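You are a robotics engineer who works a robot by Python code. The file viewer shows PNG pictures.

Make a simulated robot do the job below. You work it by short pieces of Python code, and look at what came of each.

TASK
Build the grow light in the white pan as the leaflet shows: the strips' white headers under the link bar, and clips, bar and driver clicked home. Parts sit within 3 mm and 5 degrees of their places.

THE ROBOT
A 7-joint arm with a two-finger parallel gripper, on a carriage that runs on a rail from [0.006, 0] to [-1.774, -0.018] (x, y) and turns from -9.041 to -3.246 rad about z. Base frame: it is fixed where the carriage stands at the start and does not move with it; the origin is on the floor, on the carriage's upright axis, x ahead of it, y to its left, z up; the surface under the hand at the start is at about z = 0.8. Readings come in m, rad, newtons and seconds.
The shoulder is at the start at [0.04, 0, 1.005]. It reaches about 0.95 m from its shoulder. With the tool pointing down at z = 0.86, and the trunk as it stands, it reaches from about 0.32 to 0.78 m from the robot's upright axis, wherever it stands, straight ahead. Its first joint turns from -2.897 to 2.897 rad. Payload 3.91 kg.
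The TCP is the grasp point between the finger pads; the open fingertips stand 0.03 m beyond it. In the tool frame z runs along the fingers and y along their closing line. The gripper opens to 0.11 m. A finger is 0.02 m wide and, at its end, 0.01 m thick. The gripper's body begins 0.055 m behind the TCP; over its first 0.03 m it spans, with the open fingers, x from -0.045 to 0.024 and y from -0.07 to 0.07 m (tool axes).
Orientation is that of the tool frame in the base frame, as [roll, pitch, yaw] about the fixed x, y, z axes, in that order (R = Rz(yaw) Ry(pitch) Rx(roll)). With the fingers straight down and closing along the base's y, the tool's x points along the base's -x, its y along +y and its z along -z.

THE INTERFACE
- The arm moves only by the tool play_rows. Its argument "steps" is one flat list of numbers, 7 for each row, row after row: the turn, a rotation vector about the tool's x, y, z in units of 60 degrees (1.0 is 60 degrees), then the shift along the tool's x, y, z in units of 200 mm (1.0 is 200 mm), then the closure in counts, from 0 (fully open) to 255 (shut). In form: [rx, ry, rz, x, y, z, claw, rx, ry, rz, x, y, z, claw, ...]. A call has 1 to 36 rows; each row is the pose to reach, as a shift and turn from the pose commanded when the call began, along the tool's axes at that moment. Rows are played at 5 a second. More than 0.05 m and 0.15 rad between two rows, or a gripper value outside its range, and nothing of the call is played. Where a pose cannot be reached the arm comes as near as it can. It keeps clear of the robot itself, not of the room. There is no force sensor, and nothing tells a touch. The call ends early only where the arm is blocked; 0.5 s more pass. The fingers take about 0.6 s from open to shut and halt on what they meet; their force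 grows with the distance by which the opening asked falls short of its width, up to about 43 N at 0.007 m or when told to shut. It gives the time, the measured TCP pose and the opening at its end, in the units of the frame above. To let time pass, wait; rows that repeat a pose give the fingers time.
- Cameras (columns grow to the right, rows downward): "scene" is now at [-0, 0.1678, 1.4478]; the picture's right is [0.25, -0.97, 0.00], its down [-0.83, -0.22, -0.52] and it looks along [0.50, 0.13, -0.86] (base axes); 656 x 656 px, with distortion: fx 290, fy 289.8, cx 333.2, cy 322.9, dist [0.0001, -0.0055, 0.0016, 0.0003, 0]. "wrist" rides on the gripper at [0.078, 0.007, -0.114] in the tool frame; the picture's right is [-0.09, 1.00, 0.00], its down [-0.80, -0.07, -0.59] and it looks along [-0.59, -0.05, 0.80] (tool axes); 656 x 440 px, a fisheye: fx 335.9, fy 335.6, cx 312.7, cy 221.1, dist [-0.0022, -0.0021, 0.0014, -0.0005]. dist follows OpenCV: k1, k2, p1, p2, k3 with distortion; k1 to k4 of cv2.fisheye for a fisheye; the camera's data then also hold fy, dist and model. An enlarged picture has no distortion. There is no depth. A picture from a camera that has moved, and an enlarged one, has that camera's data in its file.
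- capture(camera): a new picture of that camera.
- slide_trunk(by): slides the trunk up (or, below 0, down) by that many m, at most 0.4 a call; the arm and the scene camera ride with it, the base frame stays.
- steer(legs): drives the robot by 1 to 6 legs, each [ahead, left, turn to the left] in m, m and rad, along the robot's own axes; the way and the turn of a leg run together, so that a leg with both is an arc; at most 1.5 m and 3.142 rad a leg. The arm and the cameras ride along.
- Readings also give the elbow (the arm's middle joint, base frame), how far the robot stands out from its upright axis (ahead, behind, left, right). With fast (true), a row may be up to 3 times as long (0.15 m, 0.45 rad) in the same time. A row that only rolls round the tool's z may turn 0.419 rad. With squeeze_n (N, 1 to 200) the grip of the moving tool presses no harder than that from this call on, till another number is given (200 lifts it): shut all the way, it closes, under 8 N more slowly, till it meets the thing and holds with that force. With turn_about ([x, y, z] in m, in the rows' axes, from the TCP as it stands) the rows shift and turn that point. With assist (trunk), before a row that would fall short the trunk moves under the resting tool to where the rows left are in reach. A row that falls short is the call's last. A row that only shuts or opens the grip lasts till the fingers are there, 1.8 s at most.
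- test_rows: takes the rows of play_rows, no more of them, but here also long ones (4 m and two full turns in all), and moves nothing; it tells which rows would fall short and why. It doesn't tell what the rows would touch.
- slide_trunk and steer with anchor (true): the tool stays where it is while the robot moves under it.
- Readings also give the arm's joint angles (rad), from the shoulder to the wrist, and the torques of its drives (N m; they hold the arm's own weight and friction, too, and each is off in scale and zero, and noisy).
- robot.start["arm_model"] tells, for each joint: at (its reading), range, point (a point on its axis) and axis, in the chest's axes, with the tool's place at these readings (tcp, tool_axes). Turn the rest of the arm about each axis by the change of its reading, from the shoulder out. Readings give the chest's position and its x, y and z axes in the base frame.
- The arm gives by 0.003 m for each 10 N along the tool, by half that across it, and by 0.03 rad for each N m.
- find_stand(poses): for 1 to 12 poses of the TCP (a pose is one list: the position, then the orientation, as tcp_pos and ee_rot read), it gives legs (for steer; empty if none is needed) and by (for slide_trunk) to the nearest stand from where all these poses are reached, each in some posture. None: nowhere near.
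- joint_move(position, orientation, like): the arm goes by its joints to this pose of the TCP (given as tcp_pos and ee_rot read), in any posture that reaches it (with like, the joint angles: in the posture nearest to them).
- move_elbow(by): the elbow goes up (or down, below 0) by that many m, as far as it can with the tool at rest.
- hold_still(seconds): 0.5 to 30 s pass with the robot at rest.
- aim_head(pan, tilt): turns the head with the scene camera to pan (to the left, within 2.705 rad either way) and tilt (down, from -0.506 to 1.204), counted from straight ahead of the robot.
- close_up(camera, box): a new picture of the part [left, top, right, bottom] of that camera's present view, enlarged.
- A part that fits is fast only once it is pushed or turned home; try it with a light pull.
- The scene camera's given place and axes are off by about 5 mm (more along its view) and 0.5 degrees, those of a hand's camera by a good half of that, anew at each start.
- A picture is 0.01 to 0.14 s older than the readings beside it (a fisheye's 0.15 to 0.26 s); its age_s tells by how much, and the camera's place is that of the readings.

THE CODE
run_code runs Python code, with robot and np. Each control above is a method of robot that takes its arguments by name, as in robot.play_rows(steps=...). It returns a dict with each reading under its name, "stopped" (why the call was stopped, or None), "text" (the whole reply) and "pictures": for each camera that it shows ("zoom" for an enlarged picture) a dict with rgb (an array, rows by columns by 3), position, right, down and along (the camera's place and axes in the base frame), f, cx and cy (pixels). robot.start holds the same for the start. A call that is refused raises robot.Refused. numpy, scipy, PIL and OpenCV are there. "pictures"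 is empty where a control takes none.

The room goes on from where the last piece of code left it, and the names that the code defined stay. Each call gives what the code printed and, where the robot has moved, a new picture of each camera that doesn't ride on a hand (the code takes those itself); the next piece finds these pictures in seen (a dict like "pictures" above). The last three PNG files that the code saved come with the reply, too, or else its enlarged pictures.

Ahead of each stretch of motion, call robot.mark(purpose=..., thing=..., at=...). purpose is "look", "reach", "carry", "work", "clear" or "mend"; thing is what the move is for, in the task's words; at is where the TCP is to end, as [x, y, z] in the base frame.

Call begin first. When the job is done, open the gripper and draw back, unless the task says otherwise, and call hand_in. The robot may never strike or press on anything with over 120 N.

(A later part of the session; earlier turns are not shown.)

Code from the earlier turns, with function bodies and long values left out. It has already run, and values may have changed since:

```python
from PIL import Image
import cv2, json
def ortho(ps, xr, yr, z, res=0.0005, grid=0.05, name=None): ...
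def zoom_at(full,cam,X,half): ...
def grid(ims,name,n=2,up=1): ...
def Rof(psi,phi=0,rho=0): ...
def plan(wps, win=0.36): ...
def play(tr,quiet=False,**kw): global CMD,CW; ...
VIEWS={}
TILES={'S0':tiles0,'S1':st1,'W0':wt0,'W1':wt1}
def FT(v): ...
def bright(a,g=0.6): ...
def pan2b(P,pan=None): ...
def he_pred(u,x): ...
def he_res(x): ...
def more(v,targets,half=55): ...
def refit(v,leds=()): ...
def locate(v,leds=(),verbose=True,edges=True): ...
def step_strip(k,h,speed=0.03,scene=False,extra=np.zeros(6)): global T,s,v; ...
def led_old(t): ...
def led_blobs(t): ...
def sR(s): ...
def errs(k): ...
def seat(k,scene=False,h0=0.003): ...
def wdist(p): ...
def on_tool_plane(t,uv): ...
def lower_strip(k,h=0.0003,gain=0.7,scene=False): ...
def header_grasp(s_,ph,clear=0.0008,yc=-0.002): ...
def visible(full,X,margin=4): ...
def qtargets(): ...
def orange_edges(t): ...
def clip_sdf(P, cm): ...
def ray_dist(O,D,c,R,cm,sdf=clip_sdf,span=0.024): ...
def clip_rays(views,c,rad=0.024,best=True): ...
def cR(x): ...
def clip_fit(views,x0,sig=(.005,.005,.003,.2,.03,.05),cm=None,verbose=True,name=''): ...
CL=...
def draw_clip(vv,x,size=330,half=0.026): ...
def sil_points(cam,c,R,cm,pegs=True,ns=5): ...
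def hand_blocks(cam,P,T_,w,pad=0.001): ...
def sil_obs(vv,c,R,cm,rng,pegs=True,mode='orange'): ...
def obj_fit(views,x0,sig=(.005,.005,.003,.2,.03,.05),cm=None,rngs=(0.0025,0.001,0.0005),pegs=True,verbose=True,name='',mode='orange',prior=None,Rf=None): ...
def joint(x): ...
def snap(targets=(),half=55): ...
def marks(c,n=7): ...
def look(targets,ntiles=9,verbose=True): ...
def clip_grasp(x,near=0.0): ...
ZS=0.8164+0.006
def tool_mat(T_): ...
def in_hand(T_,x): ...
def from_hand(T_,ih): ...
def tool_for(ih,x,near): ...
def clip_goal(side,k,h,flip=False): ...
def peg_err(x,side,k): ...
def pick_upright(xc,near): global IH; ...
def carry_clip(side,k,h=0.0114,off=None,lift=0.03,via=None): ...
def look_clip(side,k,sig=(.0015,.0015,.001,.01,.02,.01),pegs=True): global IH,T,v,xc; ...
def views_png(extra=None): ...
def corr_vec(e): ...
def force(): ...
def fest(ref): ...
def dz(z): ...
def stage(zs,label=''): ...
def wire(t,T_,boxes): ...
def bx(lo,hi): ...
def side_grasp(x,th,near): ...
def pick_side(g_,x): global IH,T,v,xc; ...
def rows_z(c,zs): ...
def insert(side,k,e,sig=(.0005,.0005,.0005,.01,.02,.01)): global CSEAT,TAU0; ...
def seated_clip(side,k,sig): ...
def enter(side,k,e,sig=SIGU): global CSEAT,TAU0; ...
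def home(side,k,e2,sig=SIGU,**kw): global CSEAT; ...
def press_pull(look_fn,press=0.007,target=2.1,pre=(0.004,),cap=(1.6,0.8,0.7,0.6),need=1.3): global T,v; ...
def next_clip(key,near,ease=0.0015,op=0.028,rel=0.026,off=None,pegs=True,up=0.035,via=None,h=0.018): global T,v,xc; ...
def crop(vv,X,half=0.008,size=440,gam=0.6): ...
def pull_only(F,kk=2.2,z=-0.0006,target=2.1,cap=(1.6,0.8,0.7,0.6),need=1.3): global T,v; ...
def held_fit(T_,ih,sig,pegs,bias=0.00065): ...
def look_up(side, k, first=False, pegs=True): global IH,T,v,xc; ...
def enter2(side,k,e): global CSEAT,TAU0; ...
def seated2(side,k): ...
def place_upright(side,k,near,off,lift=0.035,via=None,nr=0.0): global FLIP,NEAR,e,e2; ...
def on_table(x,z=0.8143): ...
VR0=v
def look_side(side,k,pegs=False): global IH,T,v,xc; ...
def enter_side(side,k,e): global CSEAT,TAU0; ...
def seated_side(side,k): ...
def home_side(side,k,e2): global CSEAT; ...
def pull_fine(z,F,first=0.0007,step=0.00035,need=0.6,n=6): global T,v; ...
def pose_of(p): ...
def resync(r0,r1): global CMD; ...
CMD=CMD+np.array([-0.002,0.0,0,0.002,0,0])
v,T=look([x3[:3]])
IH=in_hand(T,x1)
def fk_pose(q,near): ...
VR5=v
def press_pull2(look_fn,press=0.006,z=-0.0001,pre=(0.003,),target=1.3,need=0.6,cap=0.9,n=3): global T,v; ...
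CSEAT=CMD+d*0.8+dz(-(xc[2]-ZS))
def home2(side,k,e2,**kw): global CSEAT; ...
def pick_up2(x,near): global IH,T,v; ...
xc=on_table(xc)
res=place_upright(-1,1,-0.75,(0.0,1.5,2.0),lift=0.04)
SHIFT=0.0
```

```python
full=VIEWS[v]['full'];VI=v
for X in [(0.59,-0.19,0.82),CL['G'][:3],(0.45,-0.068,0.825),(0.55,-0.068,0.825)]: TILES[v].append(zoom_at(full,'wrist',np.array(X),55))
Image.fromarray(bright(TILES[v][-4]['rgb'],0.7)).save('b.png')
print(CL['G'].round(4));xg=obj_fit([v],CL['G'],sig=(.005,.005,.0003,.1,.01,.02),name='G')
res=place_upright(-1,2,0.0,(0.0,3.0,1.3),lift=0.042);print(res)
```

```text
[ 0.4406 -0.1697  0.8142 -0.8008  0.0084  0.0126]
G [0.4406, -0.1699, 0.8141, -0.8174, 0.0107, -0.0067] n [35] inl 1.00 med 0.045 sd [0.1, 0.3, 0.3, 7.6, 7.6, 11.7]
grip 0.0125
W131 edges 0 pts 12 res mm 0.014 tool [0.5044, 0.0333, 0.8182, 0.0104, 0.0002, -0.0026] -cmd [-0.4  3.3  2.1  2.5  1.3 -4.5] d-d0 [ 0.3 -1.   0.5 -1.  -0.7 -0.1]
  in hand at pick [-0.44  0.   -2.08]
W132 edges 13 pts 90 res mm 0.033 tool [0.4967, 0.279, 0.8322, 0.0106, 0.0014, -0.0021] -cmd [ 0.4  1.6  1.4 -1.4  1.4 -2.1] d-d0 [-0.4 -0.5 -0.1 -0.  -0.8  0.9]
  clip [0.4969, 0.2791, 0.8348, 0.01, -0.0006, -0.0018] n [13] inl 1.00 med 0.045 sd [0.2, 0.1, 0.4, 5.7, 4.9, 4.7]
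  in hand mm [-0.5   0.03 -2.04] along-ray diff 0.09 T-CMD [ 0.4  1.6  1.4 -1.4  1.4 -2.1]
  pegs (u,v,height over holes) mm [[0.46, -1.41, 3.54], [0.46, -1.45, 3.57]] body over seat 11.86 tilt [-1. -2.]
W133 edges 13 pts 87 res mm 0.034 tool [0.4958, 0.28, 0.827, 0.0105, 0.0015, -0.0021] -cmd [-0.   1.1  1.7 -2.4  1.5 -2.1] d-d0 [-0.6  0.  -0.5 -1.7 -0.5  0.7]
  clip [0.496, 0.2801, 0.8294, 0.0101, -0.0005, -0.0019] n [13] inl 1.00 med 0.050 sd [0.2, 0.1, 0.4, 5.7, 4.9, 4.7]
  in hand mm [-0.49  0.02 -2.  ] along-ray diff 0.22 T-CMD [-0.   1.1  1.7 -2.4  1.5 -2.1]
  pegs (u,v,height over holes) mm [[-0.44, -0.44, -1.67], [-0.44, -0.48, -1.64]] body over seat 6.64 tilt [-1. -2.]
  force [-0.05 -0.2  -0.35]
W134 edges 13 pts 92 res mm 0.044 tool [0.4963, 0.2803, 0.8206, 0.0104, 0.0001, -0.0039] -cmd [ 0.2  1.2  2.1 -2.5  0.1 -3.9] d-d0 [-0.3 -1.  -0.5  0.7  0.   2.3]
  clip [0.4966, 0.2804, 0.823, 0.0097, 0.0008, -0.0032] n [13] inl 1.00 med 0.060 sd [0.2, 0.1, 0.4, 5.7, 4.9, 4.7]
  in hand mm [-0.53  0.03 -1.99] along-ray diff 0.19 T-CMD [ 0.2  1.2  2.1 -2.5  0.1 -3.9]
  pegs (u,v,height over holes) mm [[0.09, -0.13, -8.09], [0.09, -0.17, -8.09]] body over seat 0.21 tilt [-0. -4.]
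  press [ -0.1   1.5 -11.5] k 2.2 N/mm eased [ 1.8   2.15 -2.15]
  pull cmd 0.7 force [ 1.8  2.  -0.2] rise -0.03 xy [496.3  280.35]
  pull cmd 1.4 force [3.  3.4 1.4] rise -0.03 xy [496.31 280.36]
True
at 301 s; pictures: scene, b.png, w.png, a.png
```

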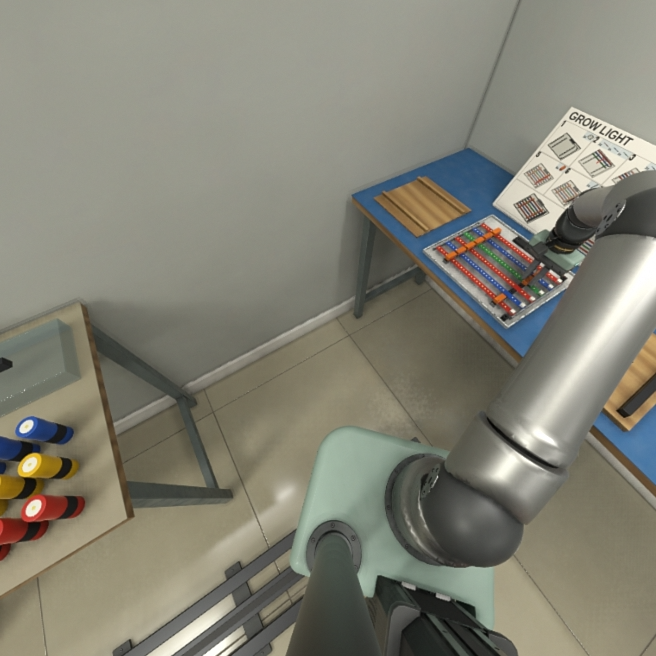

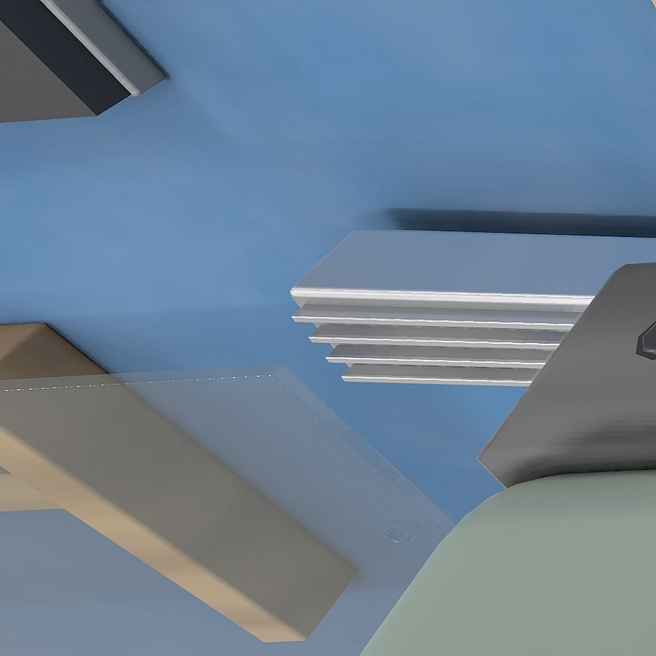

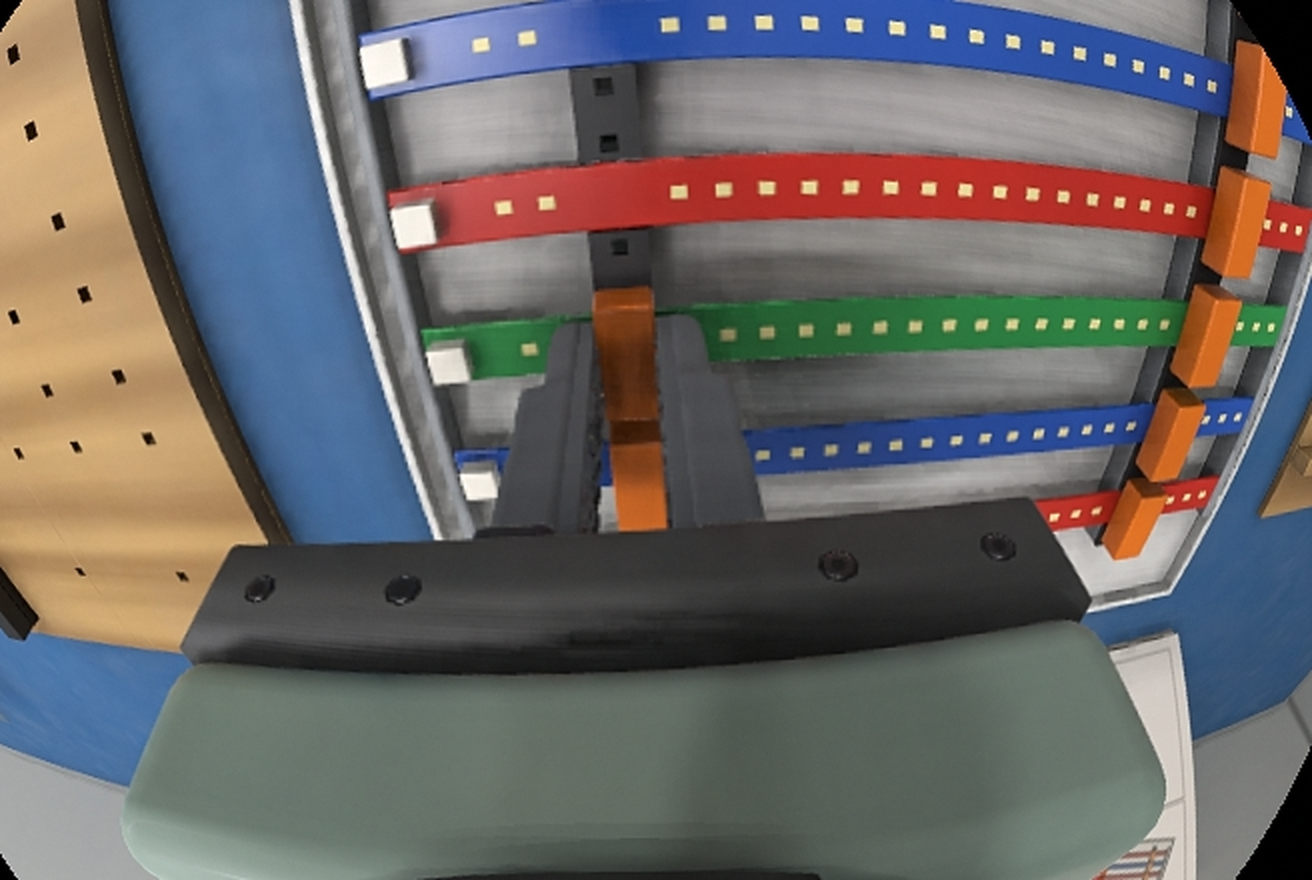

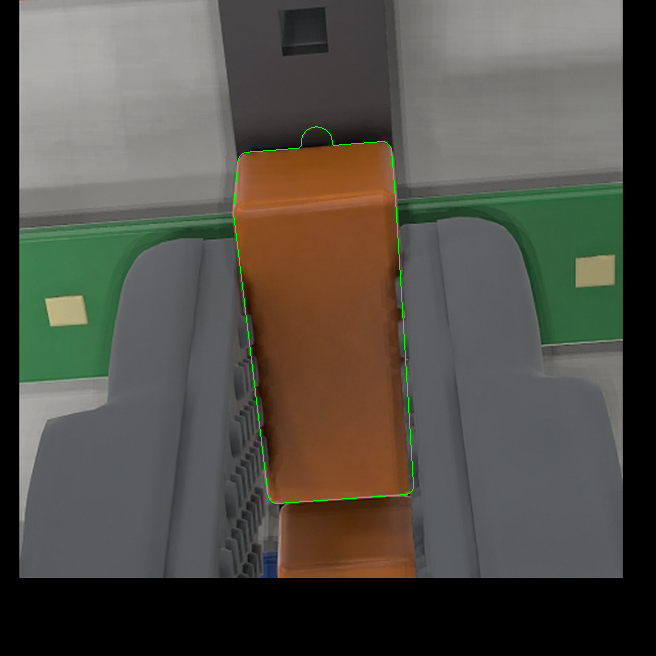

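```python
CL['G']=np.array([0.4406,-0.1698,0.8143,-0.81,0,0])
next_clip('G',-0.8,ease=0.0007,op=0.028,off=np.array([0.001,0.003,0.001,0,0,0]),up=0.04)
```

```text
W137 edges 0 pts 9 res mm 0.016 tool [0.4395, -0.1683, 0.8315, -0.8109, -0.0019, 0.0021] -cmd [-0.1  4.5  1.8 -0.9 -1.9  2.1] d-d0 [-0.4 -0.4 -1.7 -0.9 -0.4  1.9]
G [0.4407, -0.1695, 0.8145, -0.8109, 0.003, -0.0006] n [29] inl 1.00 med 0.052 sd [0.1, 0.1, 0.2, 3.2, 9.5, 7.8]
T-CMD [-0.1  4.5  1.8 -0.9 -1.9  2.1]
at 306 s; pictures: scene, w.png, a.png
```

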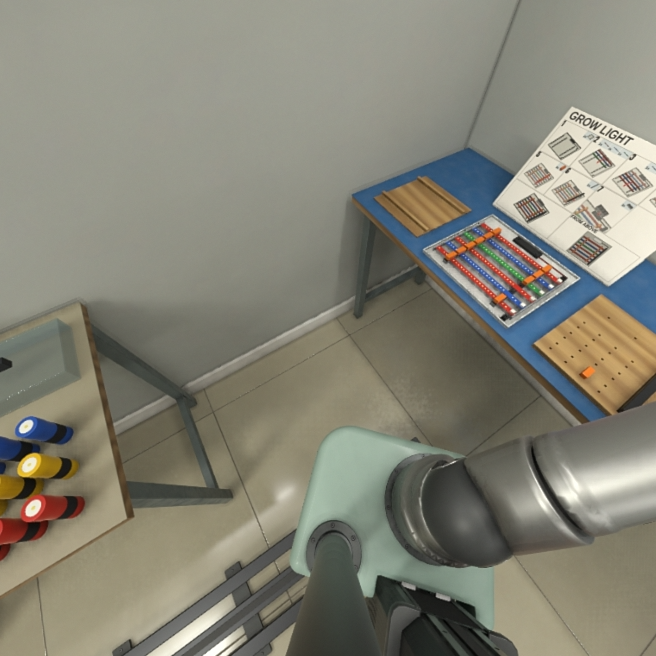

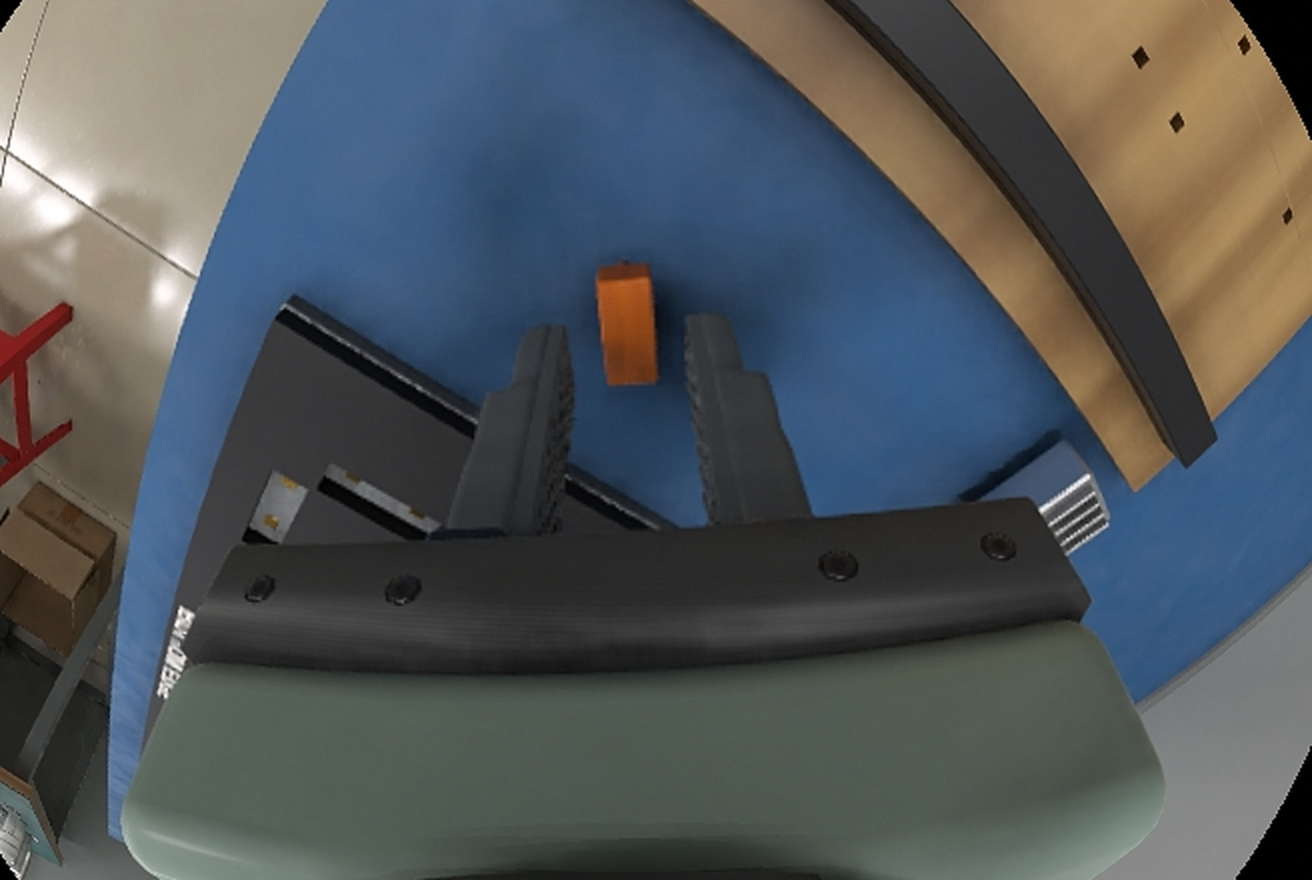

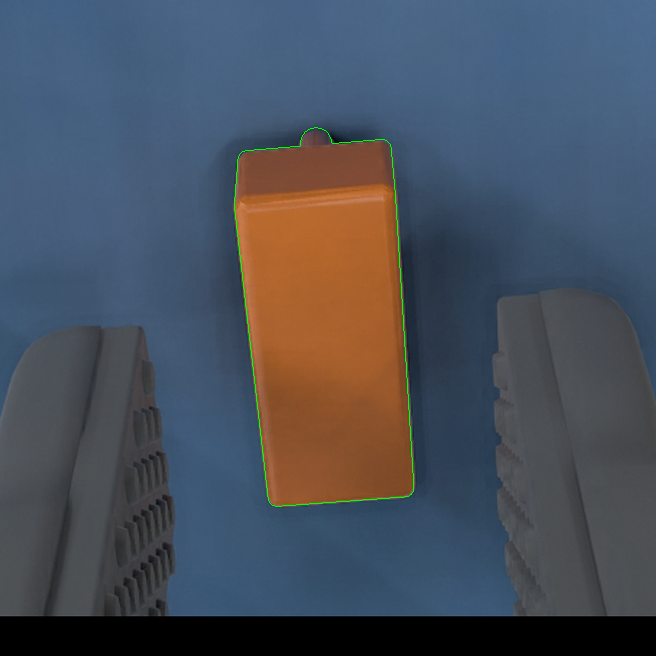

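```python
full=VIEWS[v]['full'];VG=v
for X in [(0.60,-0.12,0.82),(0.62,-0.066,0.825),(0.52,-0.068,0.825)]: TILES[v].append(zoom_at(full,'wrist',np.array(X),55))
grid([bright(t['rgb'],0.6) for t in TILES[v][-3:-1]],'b.png')
xc=on_table(xc)
res=place_upright(-1,3,-0.8,(0.2,2.0,1.5),lift=0.055);print(res)
```

```text
grip 0.0129
W138 edges 0 pts 7 res mm 0.011 tool [0.4419, -0.17, 0.8137, -0.8095, -0.0021, 0.0015] -cmd [ 1.   4.1  3.   0.5 -3.3  2.8] d-d0 [-0.3 -0.3  0.  -0.3 -0.1 -0.4]
  in hand at pick [ 1.12  0.   -0.63]
W139 edges 11 pts 94 res mm 0.047 tool [0.4591, 0.2789, 0.8338, 0.0093, -0.001, -0.0001] -cmd [-0.5  0.8  1.7 -2.7 -1.  -0.1] d-d0 [ 1.  -0.5  0.  -0.3  1.  -1.2]
  clip [0.4582, 0.279, 0.835, 0.0089, 0.0019, -0.0005] n [13] inl 1.00 med 0.068 sd [0.3, 0.1, 0.4, 5.8, 5.0, 4.8]
  in hand mm [ 0.69  0.1  -0.76] along-ray diff 0.13 T-CMD [-0.5  0.8  1.7 -2.7 -1.  -0.1]
  pegs (u,v,height over holes) mm [[-0.3, -1.05, 3.83], [-0.3, -1.12, 3.8]] body over seat 12.11 tilt [ 1. -0.]
W140 edges 10 pts 70 res mm 0.056 tool [0.4602, 0.2803, 0.8285, 0.0182, -0.0002, 0.0001] -cmd [ 0.2  1.2  2.1  4.5 -0.2  0.1] d-d0 [ 0.4 -0.6 -0.5 -0.4 -1.1  0.6]
  clip [0.4592, 0.2804, 0.8296, 0.018, 0.0012, -0.0002] n [13] inl 0.92 med 0.074 sd [0.3, 0.1, 0.4, 5.8, 5.0, 4.8]
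  in hand mm [ 0.69  0.08 -0.73] along-ray diff 0.16 T-CMD [ 0.2  1.2  2.1  4.5 -0.2  0.1]
  pegs (u,v,height over holes) mm [[0.76, 0.25, -1.5], [0.76, 0.41, -1.51]] body over seat 6.80 tilt [0. 0.]
  force [ 0.1   0.15 -0.25]
W141 edges 12 pts 86 res mm 0.051 tool [0.4595, 0.28, 0.8217, 0.0178, 0.0024, 0.0002] -cmd [0.1 1.  2.4 4.  2.4 0.2] d-d0 [-1.9 -1.8 -1.4  1.2 -0.6 -0.4]
  clip [0.4587, 0.28, 0.8228, 0.0171, -0.0017, 0.0008] n [13] inl 1.00 med 0.039 sd [0.2, 0.1, 0.4, 5.7, 4.9, 4.7]
  in hand mm [ 0.61  0.01 -0.73] along-ray diff 0.27 T-CMD [0.1 1.  2.4 4.  2.4 0.2]
  pegs (u,v,height over holes) mm [[0.26, -0.14, -8.27], [0.26, 0.0, -8.21]] body over seat 0.06 tilt [-2.  0.]
  press [  3.6   3.4 -15.3] k 2.2 N/mm eased [ 0.25  0.7  -2.95]
  pull cmd 0.7 force [ 1.6  2.2 -1.1] rise -0.06 xy [459.58 279.97]
  pull cmd 1.6 force [1.  2.  1.2] rise -0.02 xy [459.52 279.95]
True
at 317 s; pictures: scene, b.png, w.png, a.png
```

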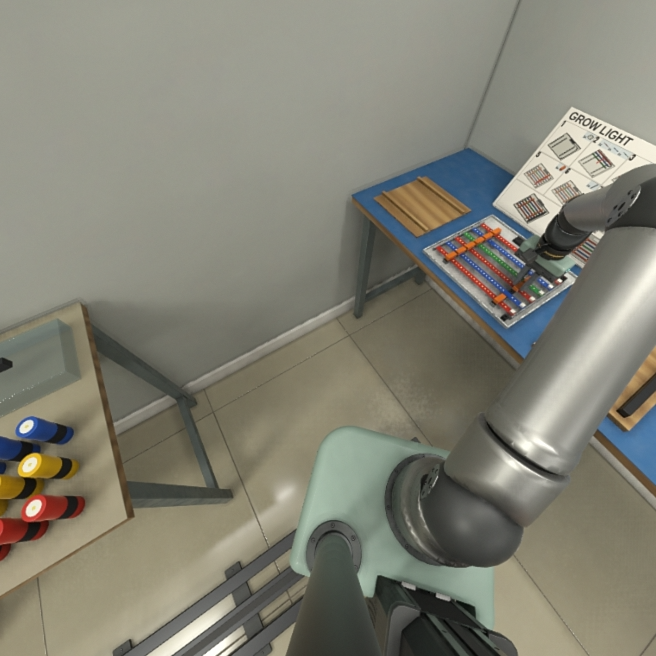

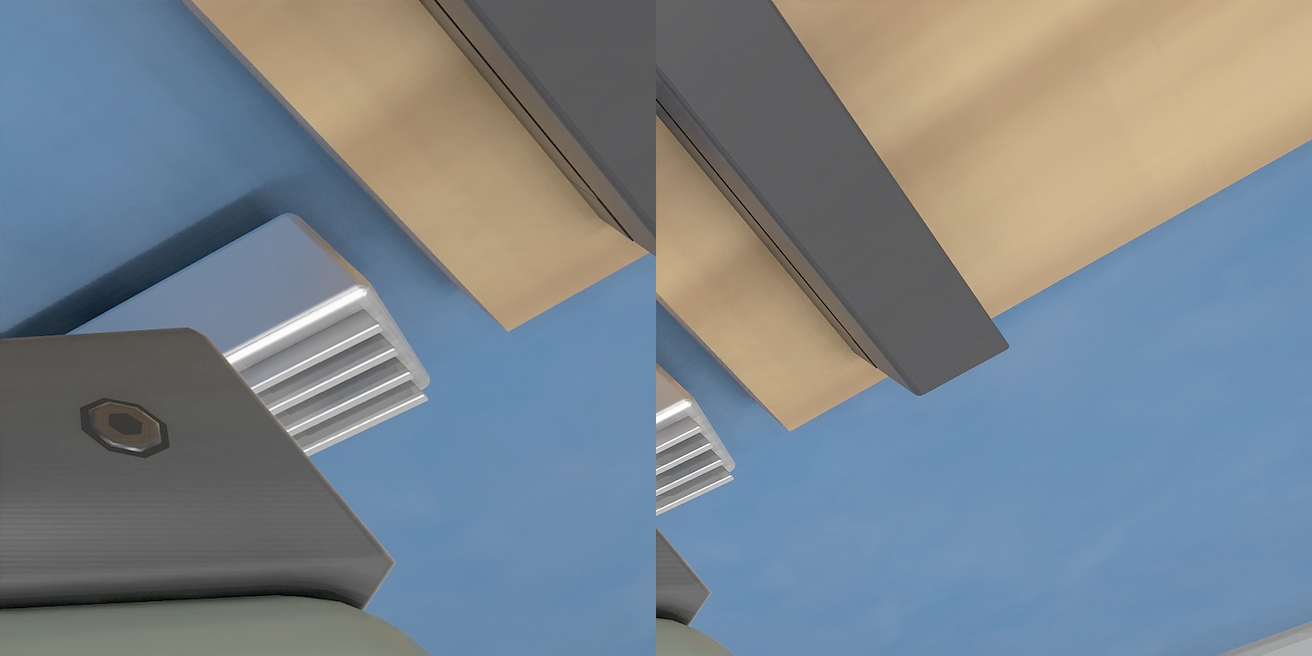

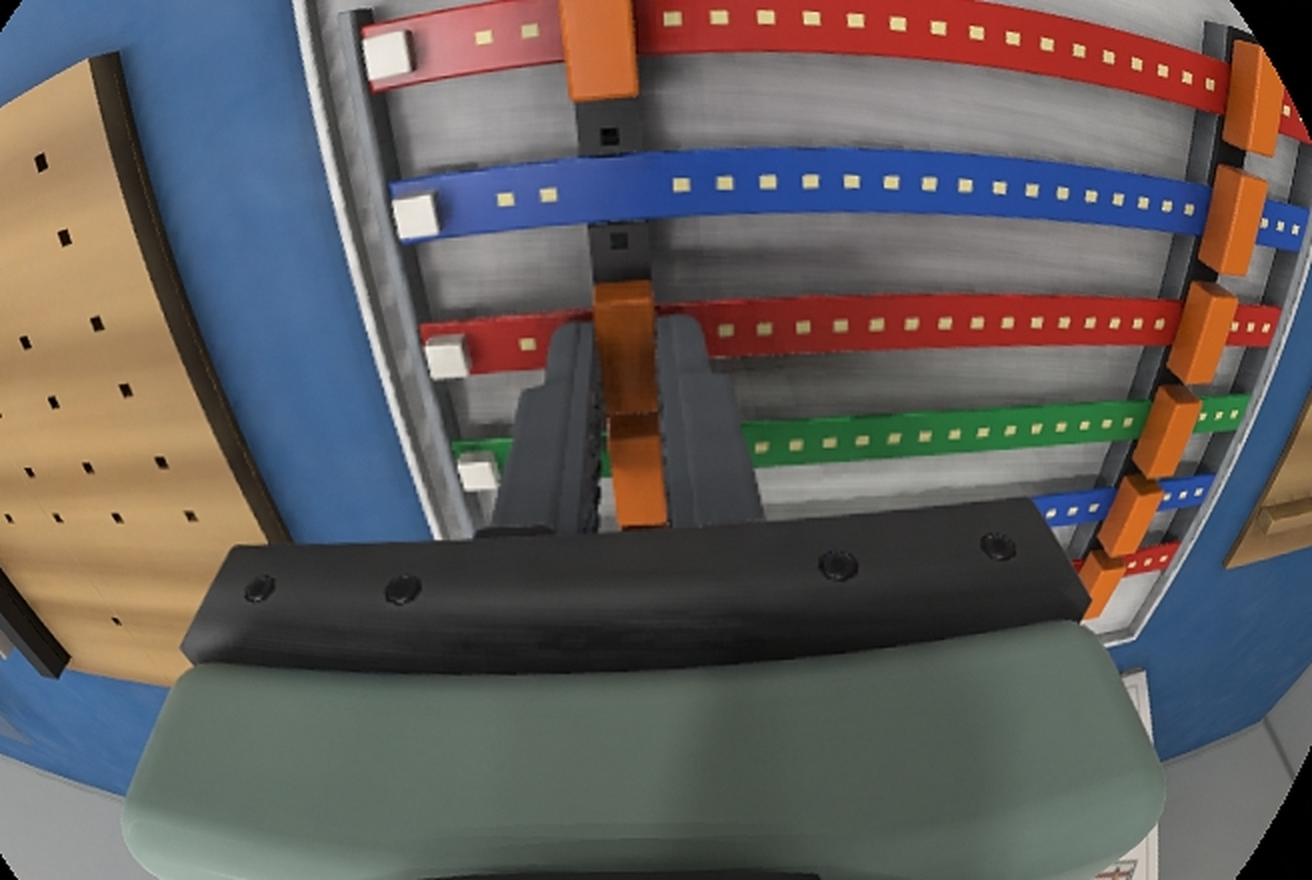

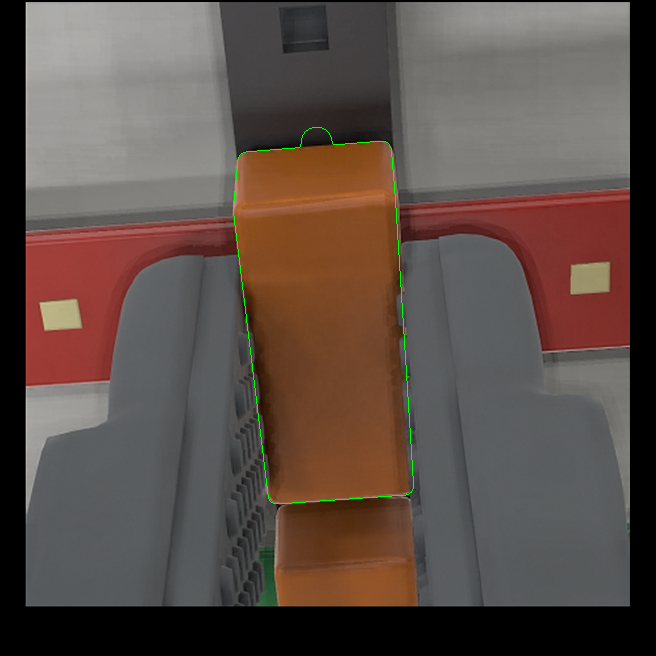

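```python
next_clip('H',0.0,ease=0.0006,op=0.026,off=np.array([0.0005,0.003,0.0015,0,0,0]),pegs=False)
```

```text
W144 edges 11 pts 63 res mm 0.036 tool [0.3959, 0.0301, 0.8371, 0.0163, 0.0019, -0.0027] -cmd [ 1.3  2.1  1.5  3.9  1.9 -2.7] d-d0 [-0.5  0.1 -0.5 -0.5 -1.3  0.3]
H [0.3946, 0.0312, 0.8206, 0.0143, 0.0065, 0.0284] n [29] inl 1.00 med 0.034 sd [0.2, 0.0, 0.3, 2.9, 9.5, 5.4]
T-CMD [ 1.3  2.1  1.5  3.9  1.9 -2.7]
at 321 s; pictures: scene, w.png, a.png
```

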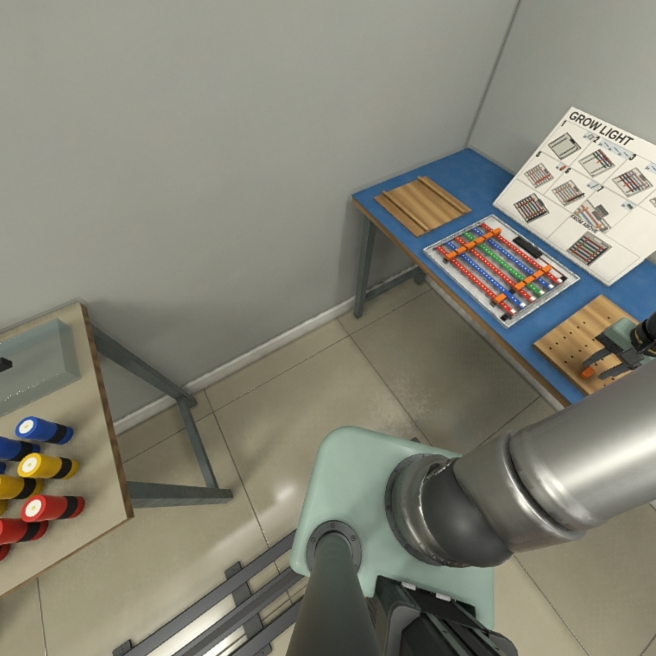

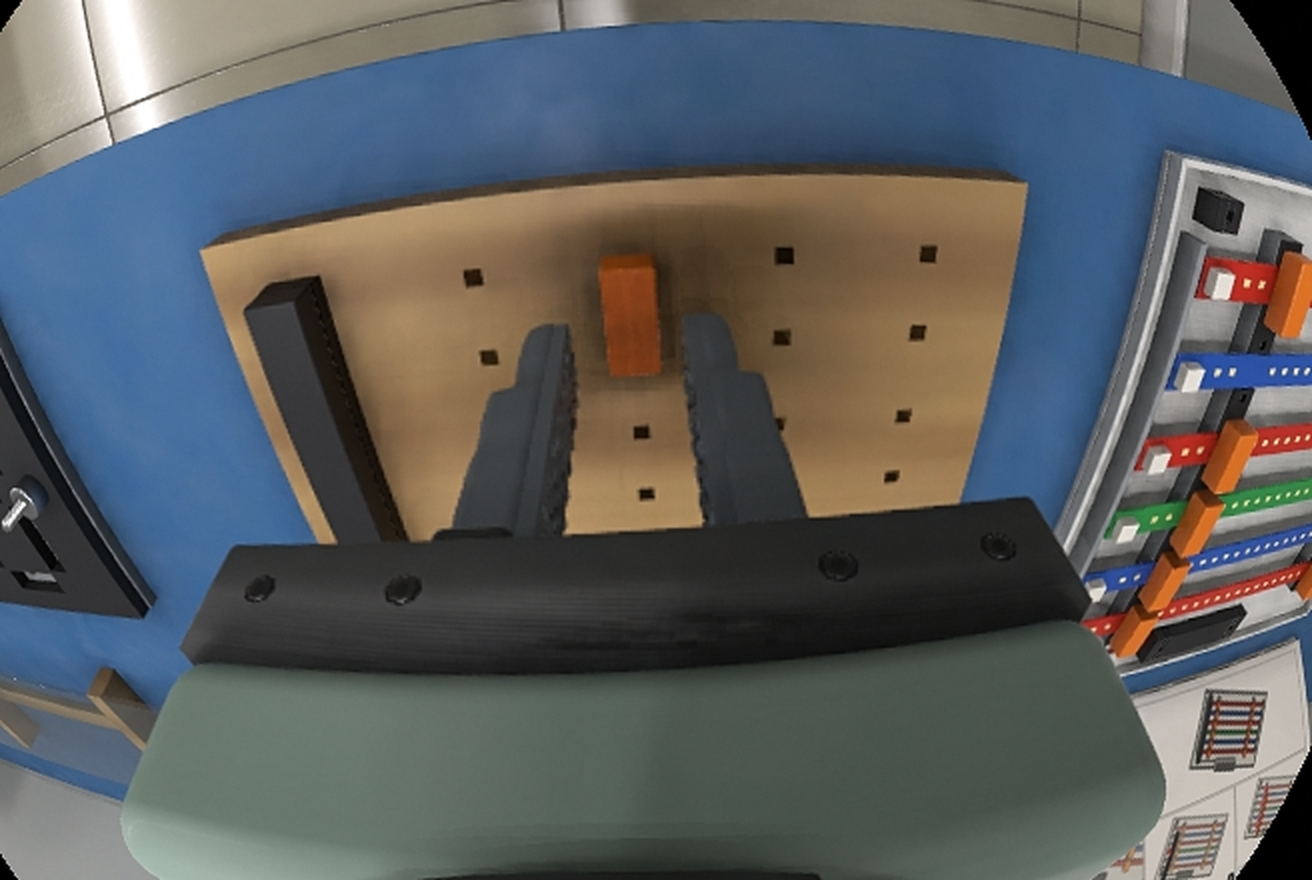

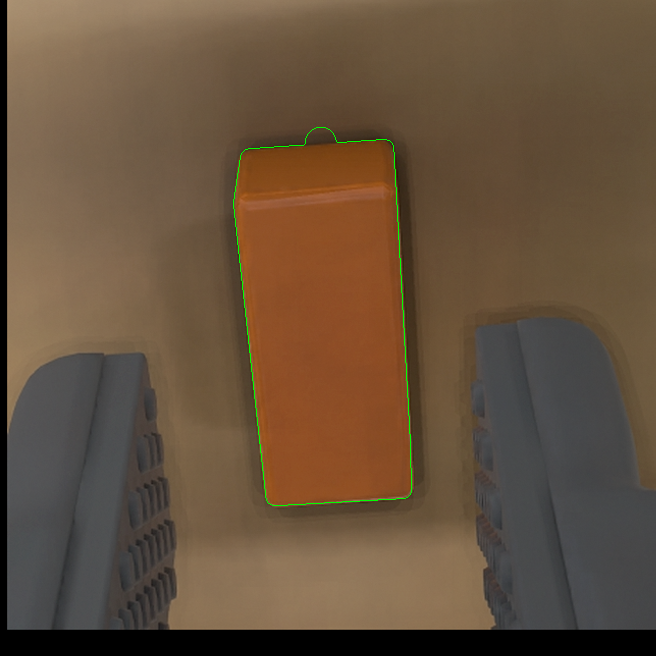

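```python
full=VIEWS[v]['full'];VH=v
for X in [(0.39,-0.068,0.825),(0.46,-0.068,0.825),pan2b([-0.1185,-0.135,0.818])]: TILES[v].append(zoom_at(full,'wrist',np.array(X),55))
grid([bright(t['rgb'],0.55) for t in TILES[v][-3::2]],'b.png')
xc=on_table(xc,0.8203)
res=place_upright(-1,4,0.0,(0.2,1.2,1.7),lift=0.042);print(res)
```

```text
grip 0.0127
W145 edges 4 pts 26 res mm 0.031 tool [0.3952, 0.0319, 0.8191, 0.0076, 0.0002, -0.0025] -cmd [ 1.7  2.8  2.2 -3.6  1.4 -4.2] d-d0 [ 1.4 -0.4 -1.  -1.5 -2.6 -0.8]
  in hand at pick [ 0.43  0.   -1.15]
W146 edges 8 pts 84 res mm 0.053 tool [0.4212, 0.2808, 0.833, 0.0165, 0.0034, 0.0036] -cmd [0.2 2.4 1.7 4.6 3.4 3.6] d-d0 [-0.  -0.9 -1.1 -0.   0.2  0.7]
  clip [0.4208, 0.2808, 0.8347, 0.0163, -0.0025, 0.0036] n [13] inl 1.00 med 0.038 sd [0.2, 0.1, 0.4, 5.7, 4.9, 4.7]
  in hand mm [ 0.12 -0.01 -1.2 ] along-ray diff 0.19 T-CMD [0.2 2.4 1.7 4.6 3.4 3.6]
  pegs (u,v,height over holes) mm [[0.42, 1.16, 3.47], [0.42, 1.27, 3.55]] body over seat 11.81 tilt [-3.  4.]
W147 edges 6 pts 71 res mm 0.050 tool [0.4206, 0.2798, 0.8278, 0.0076, 0.0036, 0.0031] -cmd [ 0.1  2.6  1.9 -1.1  3.6  3.1] d-d0 [ 0.2 -1.2 -1.3 -0.2 -2.   0.5]
  clip [0.4202, 0.2798, 0.8295, 0.0076, -0.0027, 0.003] n [13] inl 0.92 med 0.064 sd [0.3, 0.1, 0.4, 5.8, 5.0, 4.8]
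  in hand mm [ 0.14  0.04 -1.16] along-ray diff 0.10 T-CMD [ 0.1  2.6  1.9 -1.1  3.6  3.1]
  pegs (u,v,height over holes) mm [[-0.16, 0.33, -1.77], [-0.16, 0.22, -1.68]] body over seat 6.58 tilt [-4.  3.]
  force [ 0.    0.3  -0.95]
W148 edges 9 pts 60 res mm 0.054 tool [0.4207, 0.2794, 0.8215, 0.0079, 0.0029, 0.002] -cmd [ 0.1  2.4  2.4 -0.8  2.9  2. ] d-d0 [ 0.7 -0.4  1.  -0.6 -1.6  0.5]
  clip [0.4203, 0.2794, 0.8233, 0.008, -0.0022, 0.0021] n [13] inl 1.00 med 0.044 sd [0.2, 0.1, 0.4, 5.7, 4.9, 4.7]
  in hand mm [ 0.06  0.05 -1.2 ] along-ray diff 0.04 T-CMD [ 0.1  2.4  2.4 -0.8  2.9  2. ]
  pegs (u,v,height over holes) mm [[-0.03, -0.09, -7.99], [-0.03, -0.19, -7.92]] body over seat 0.34 tilt [-3.  2.]
  press [  1.6   1.1 -14.9] k 2.2 N/mm eased [-0.15  0.2  -3.1 ]
  pull cmd 0.7 force [ 1.8 -0.6 -3.7] rise -0.06 xy [420.74 279.37]
  pull cmd 1.6 force [ 1.8 -1.2 -0.6] rise -0.05 xy [420.75 279.38]
  pull cmd 2.5 force [ 0.2 -0.6  2. ] rise -0.05 xy [420.74 279.39]
True
at 332 s; pictures: scene, b.png, w.png, a.png
```

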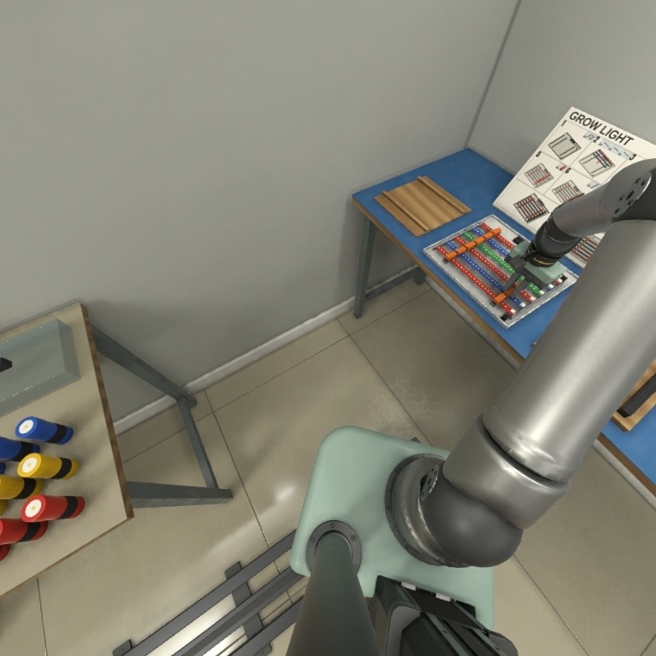

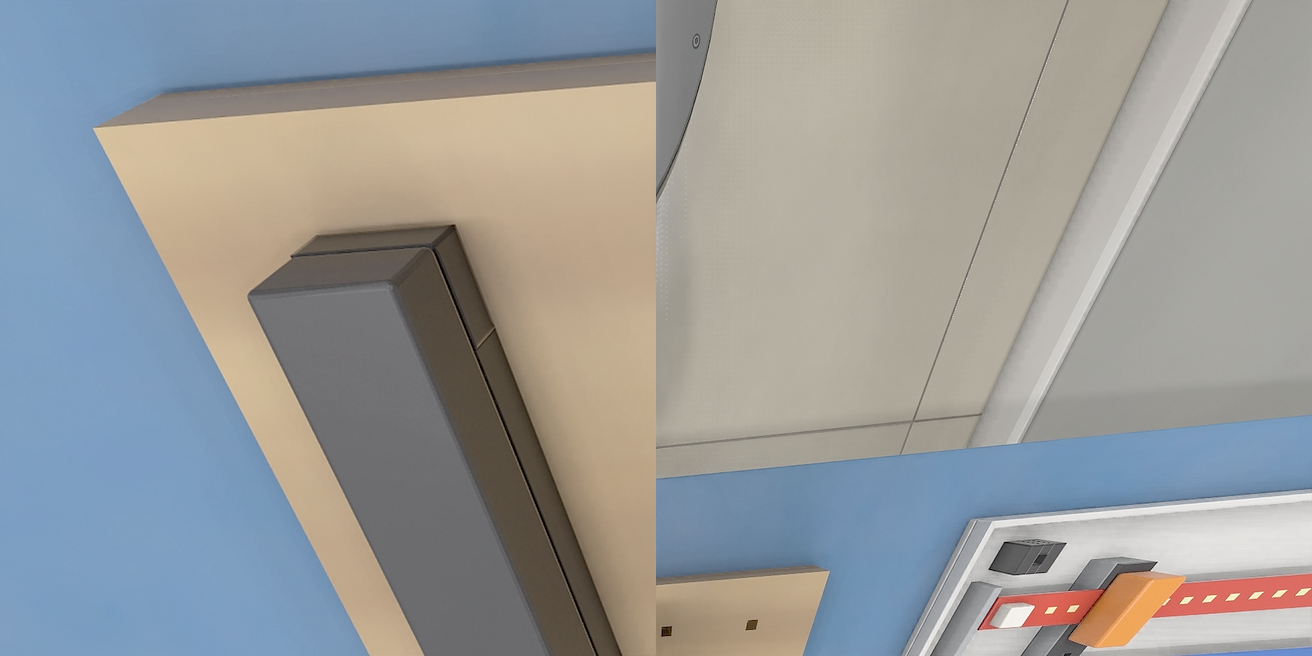

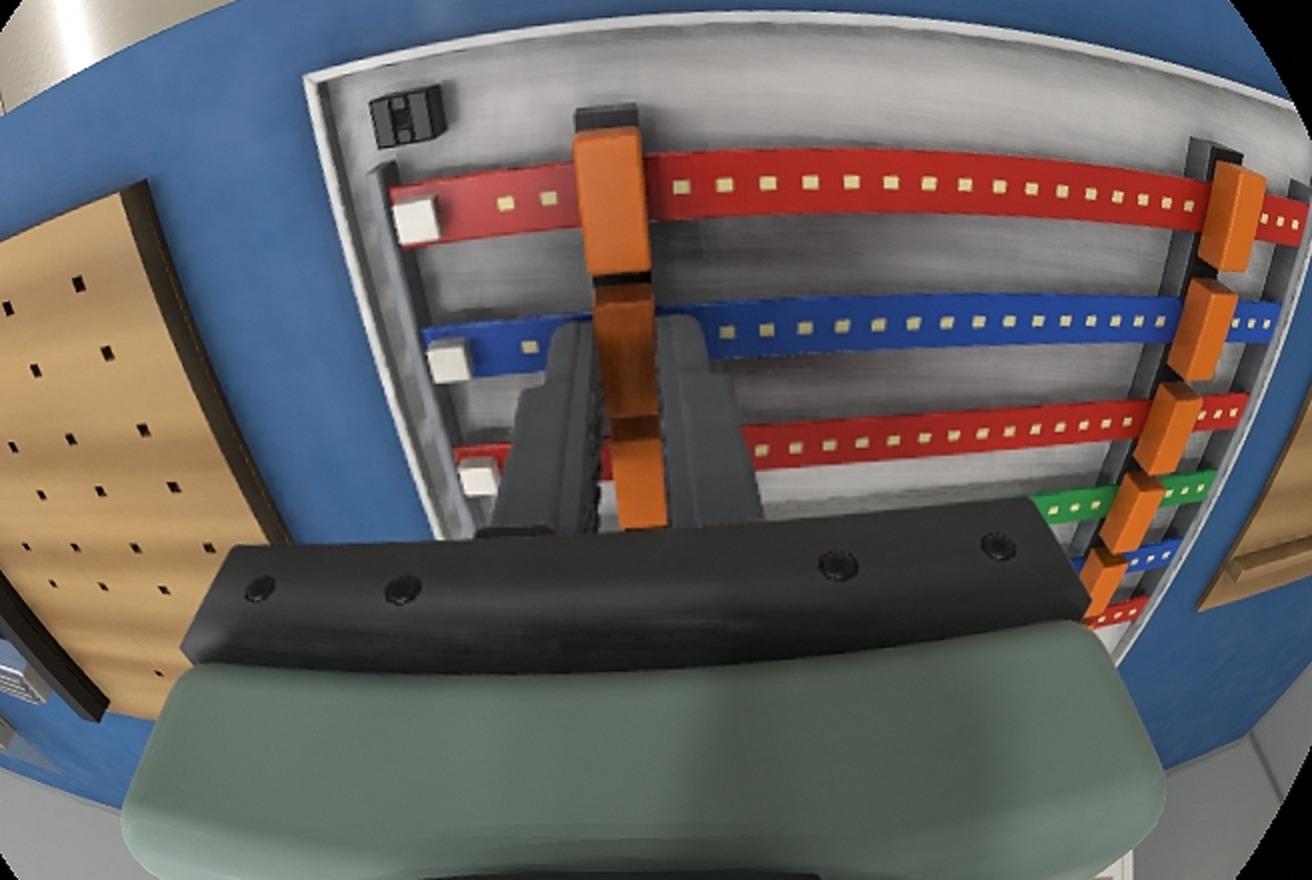

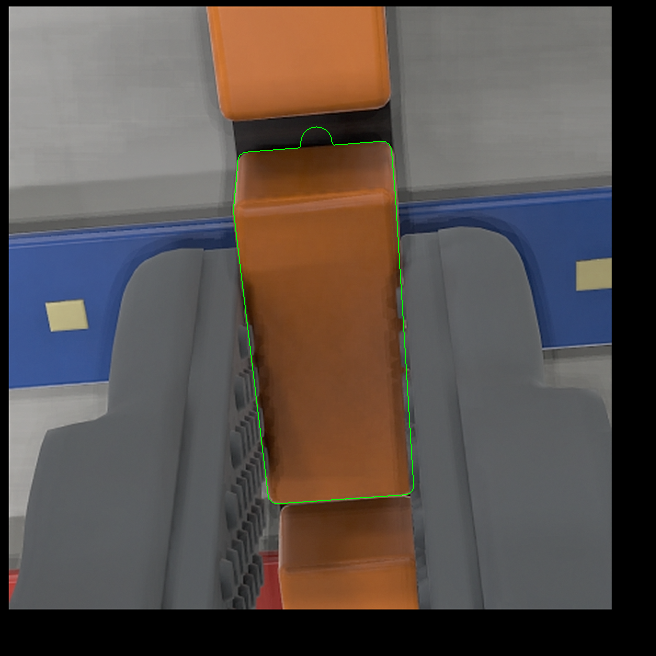

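```python
v,T=look([pan2b([-0.1185,-0.135,0.818]),pan2b([-0.05,-0.135,0.82]),pan2b([0.03,-0.135,0.82])]);VR4=v
def oview(vv,c,z,half=0.012,res=0.00005,gam=0.5):
    im=ortho(FT(vv),(c[0]-half,c[0]+half),(c[1]-half,c[1]+half),z,res=res,grid=None);im=bright(im,gam).copy()
    n=im.shape[0];cv2.drawMarker(im,(n//2,n//2),(0,255,0),cv2.MARKER_CROSS,14,1);cv2.putText(im,vv,(4,14),0,0.5,(255,255,0),1);return im[:int(2*half/res)-1,:int(2*half/res)-1]
sn=pan2b([-0.1185,-0.135,0.818]);sf=pan2b([0.1185,-0.135,0.818]);print(sn,sf)
grid([oview(VR4,sn,0.818),oview(VH,sn,0.818),oview(VR0,sn,0.818),oview(VR0,sf,0.818),oview(VR5,sf,0.818),oview('W104',sf,0.818)],'a.png',n=3)
```

```text
W152 edges 4 pts 60 res mm 0.042 tool [0.4207, 0.2794, 0.8216, 0.0078, 0.0026, 0.0022] -cmd [ 0.1  2.4 -0.3 -0.9  2.6  2.2] d-d0 [ 0.7 -0.4  1.  -0.8 -1.8  0.4]
[0.35975204 0.23384553 0.818     ] [0.59673517 0.23667362 0.818     ]
at 332 s; pictures: a.png
```

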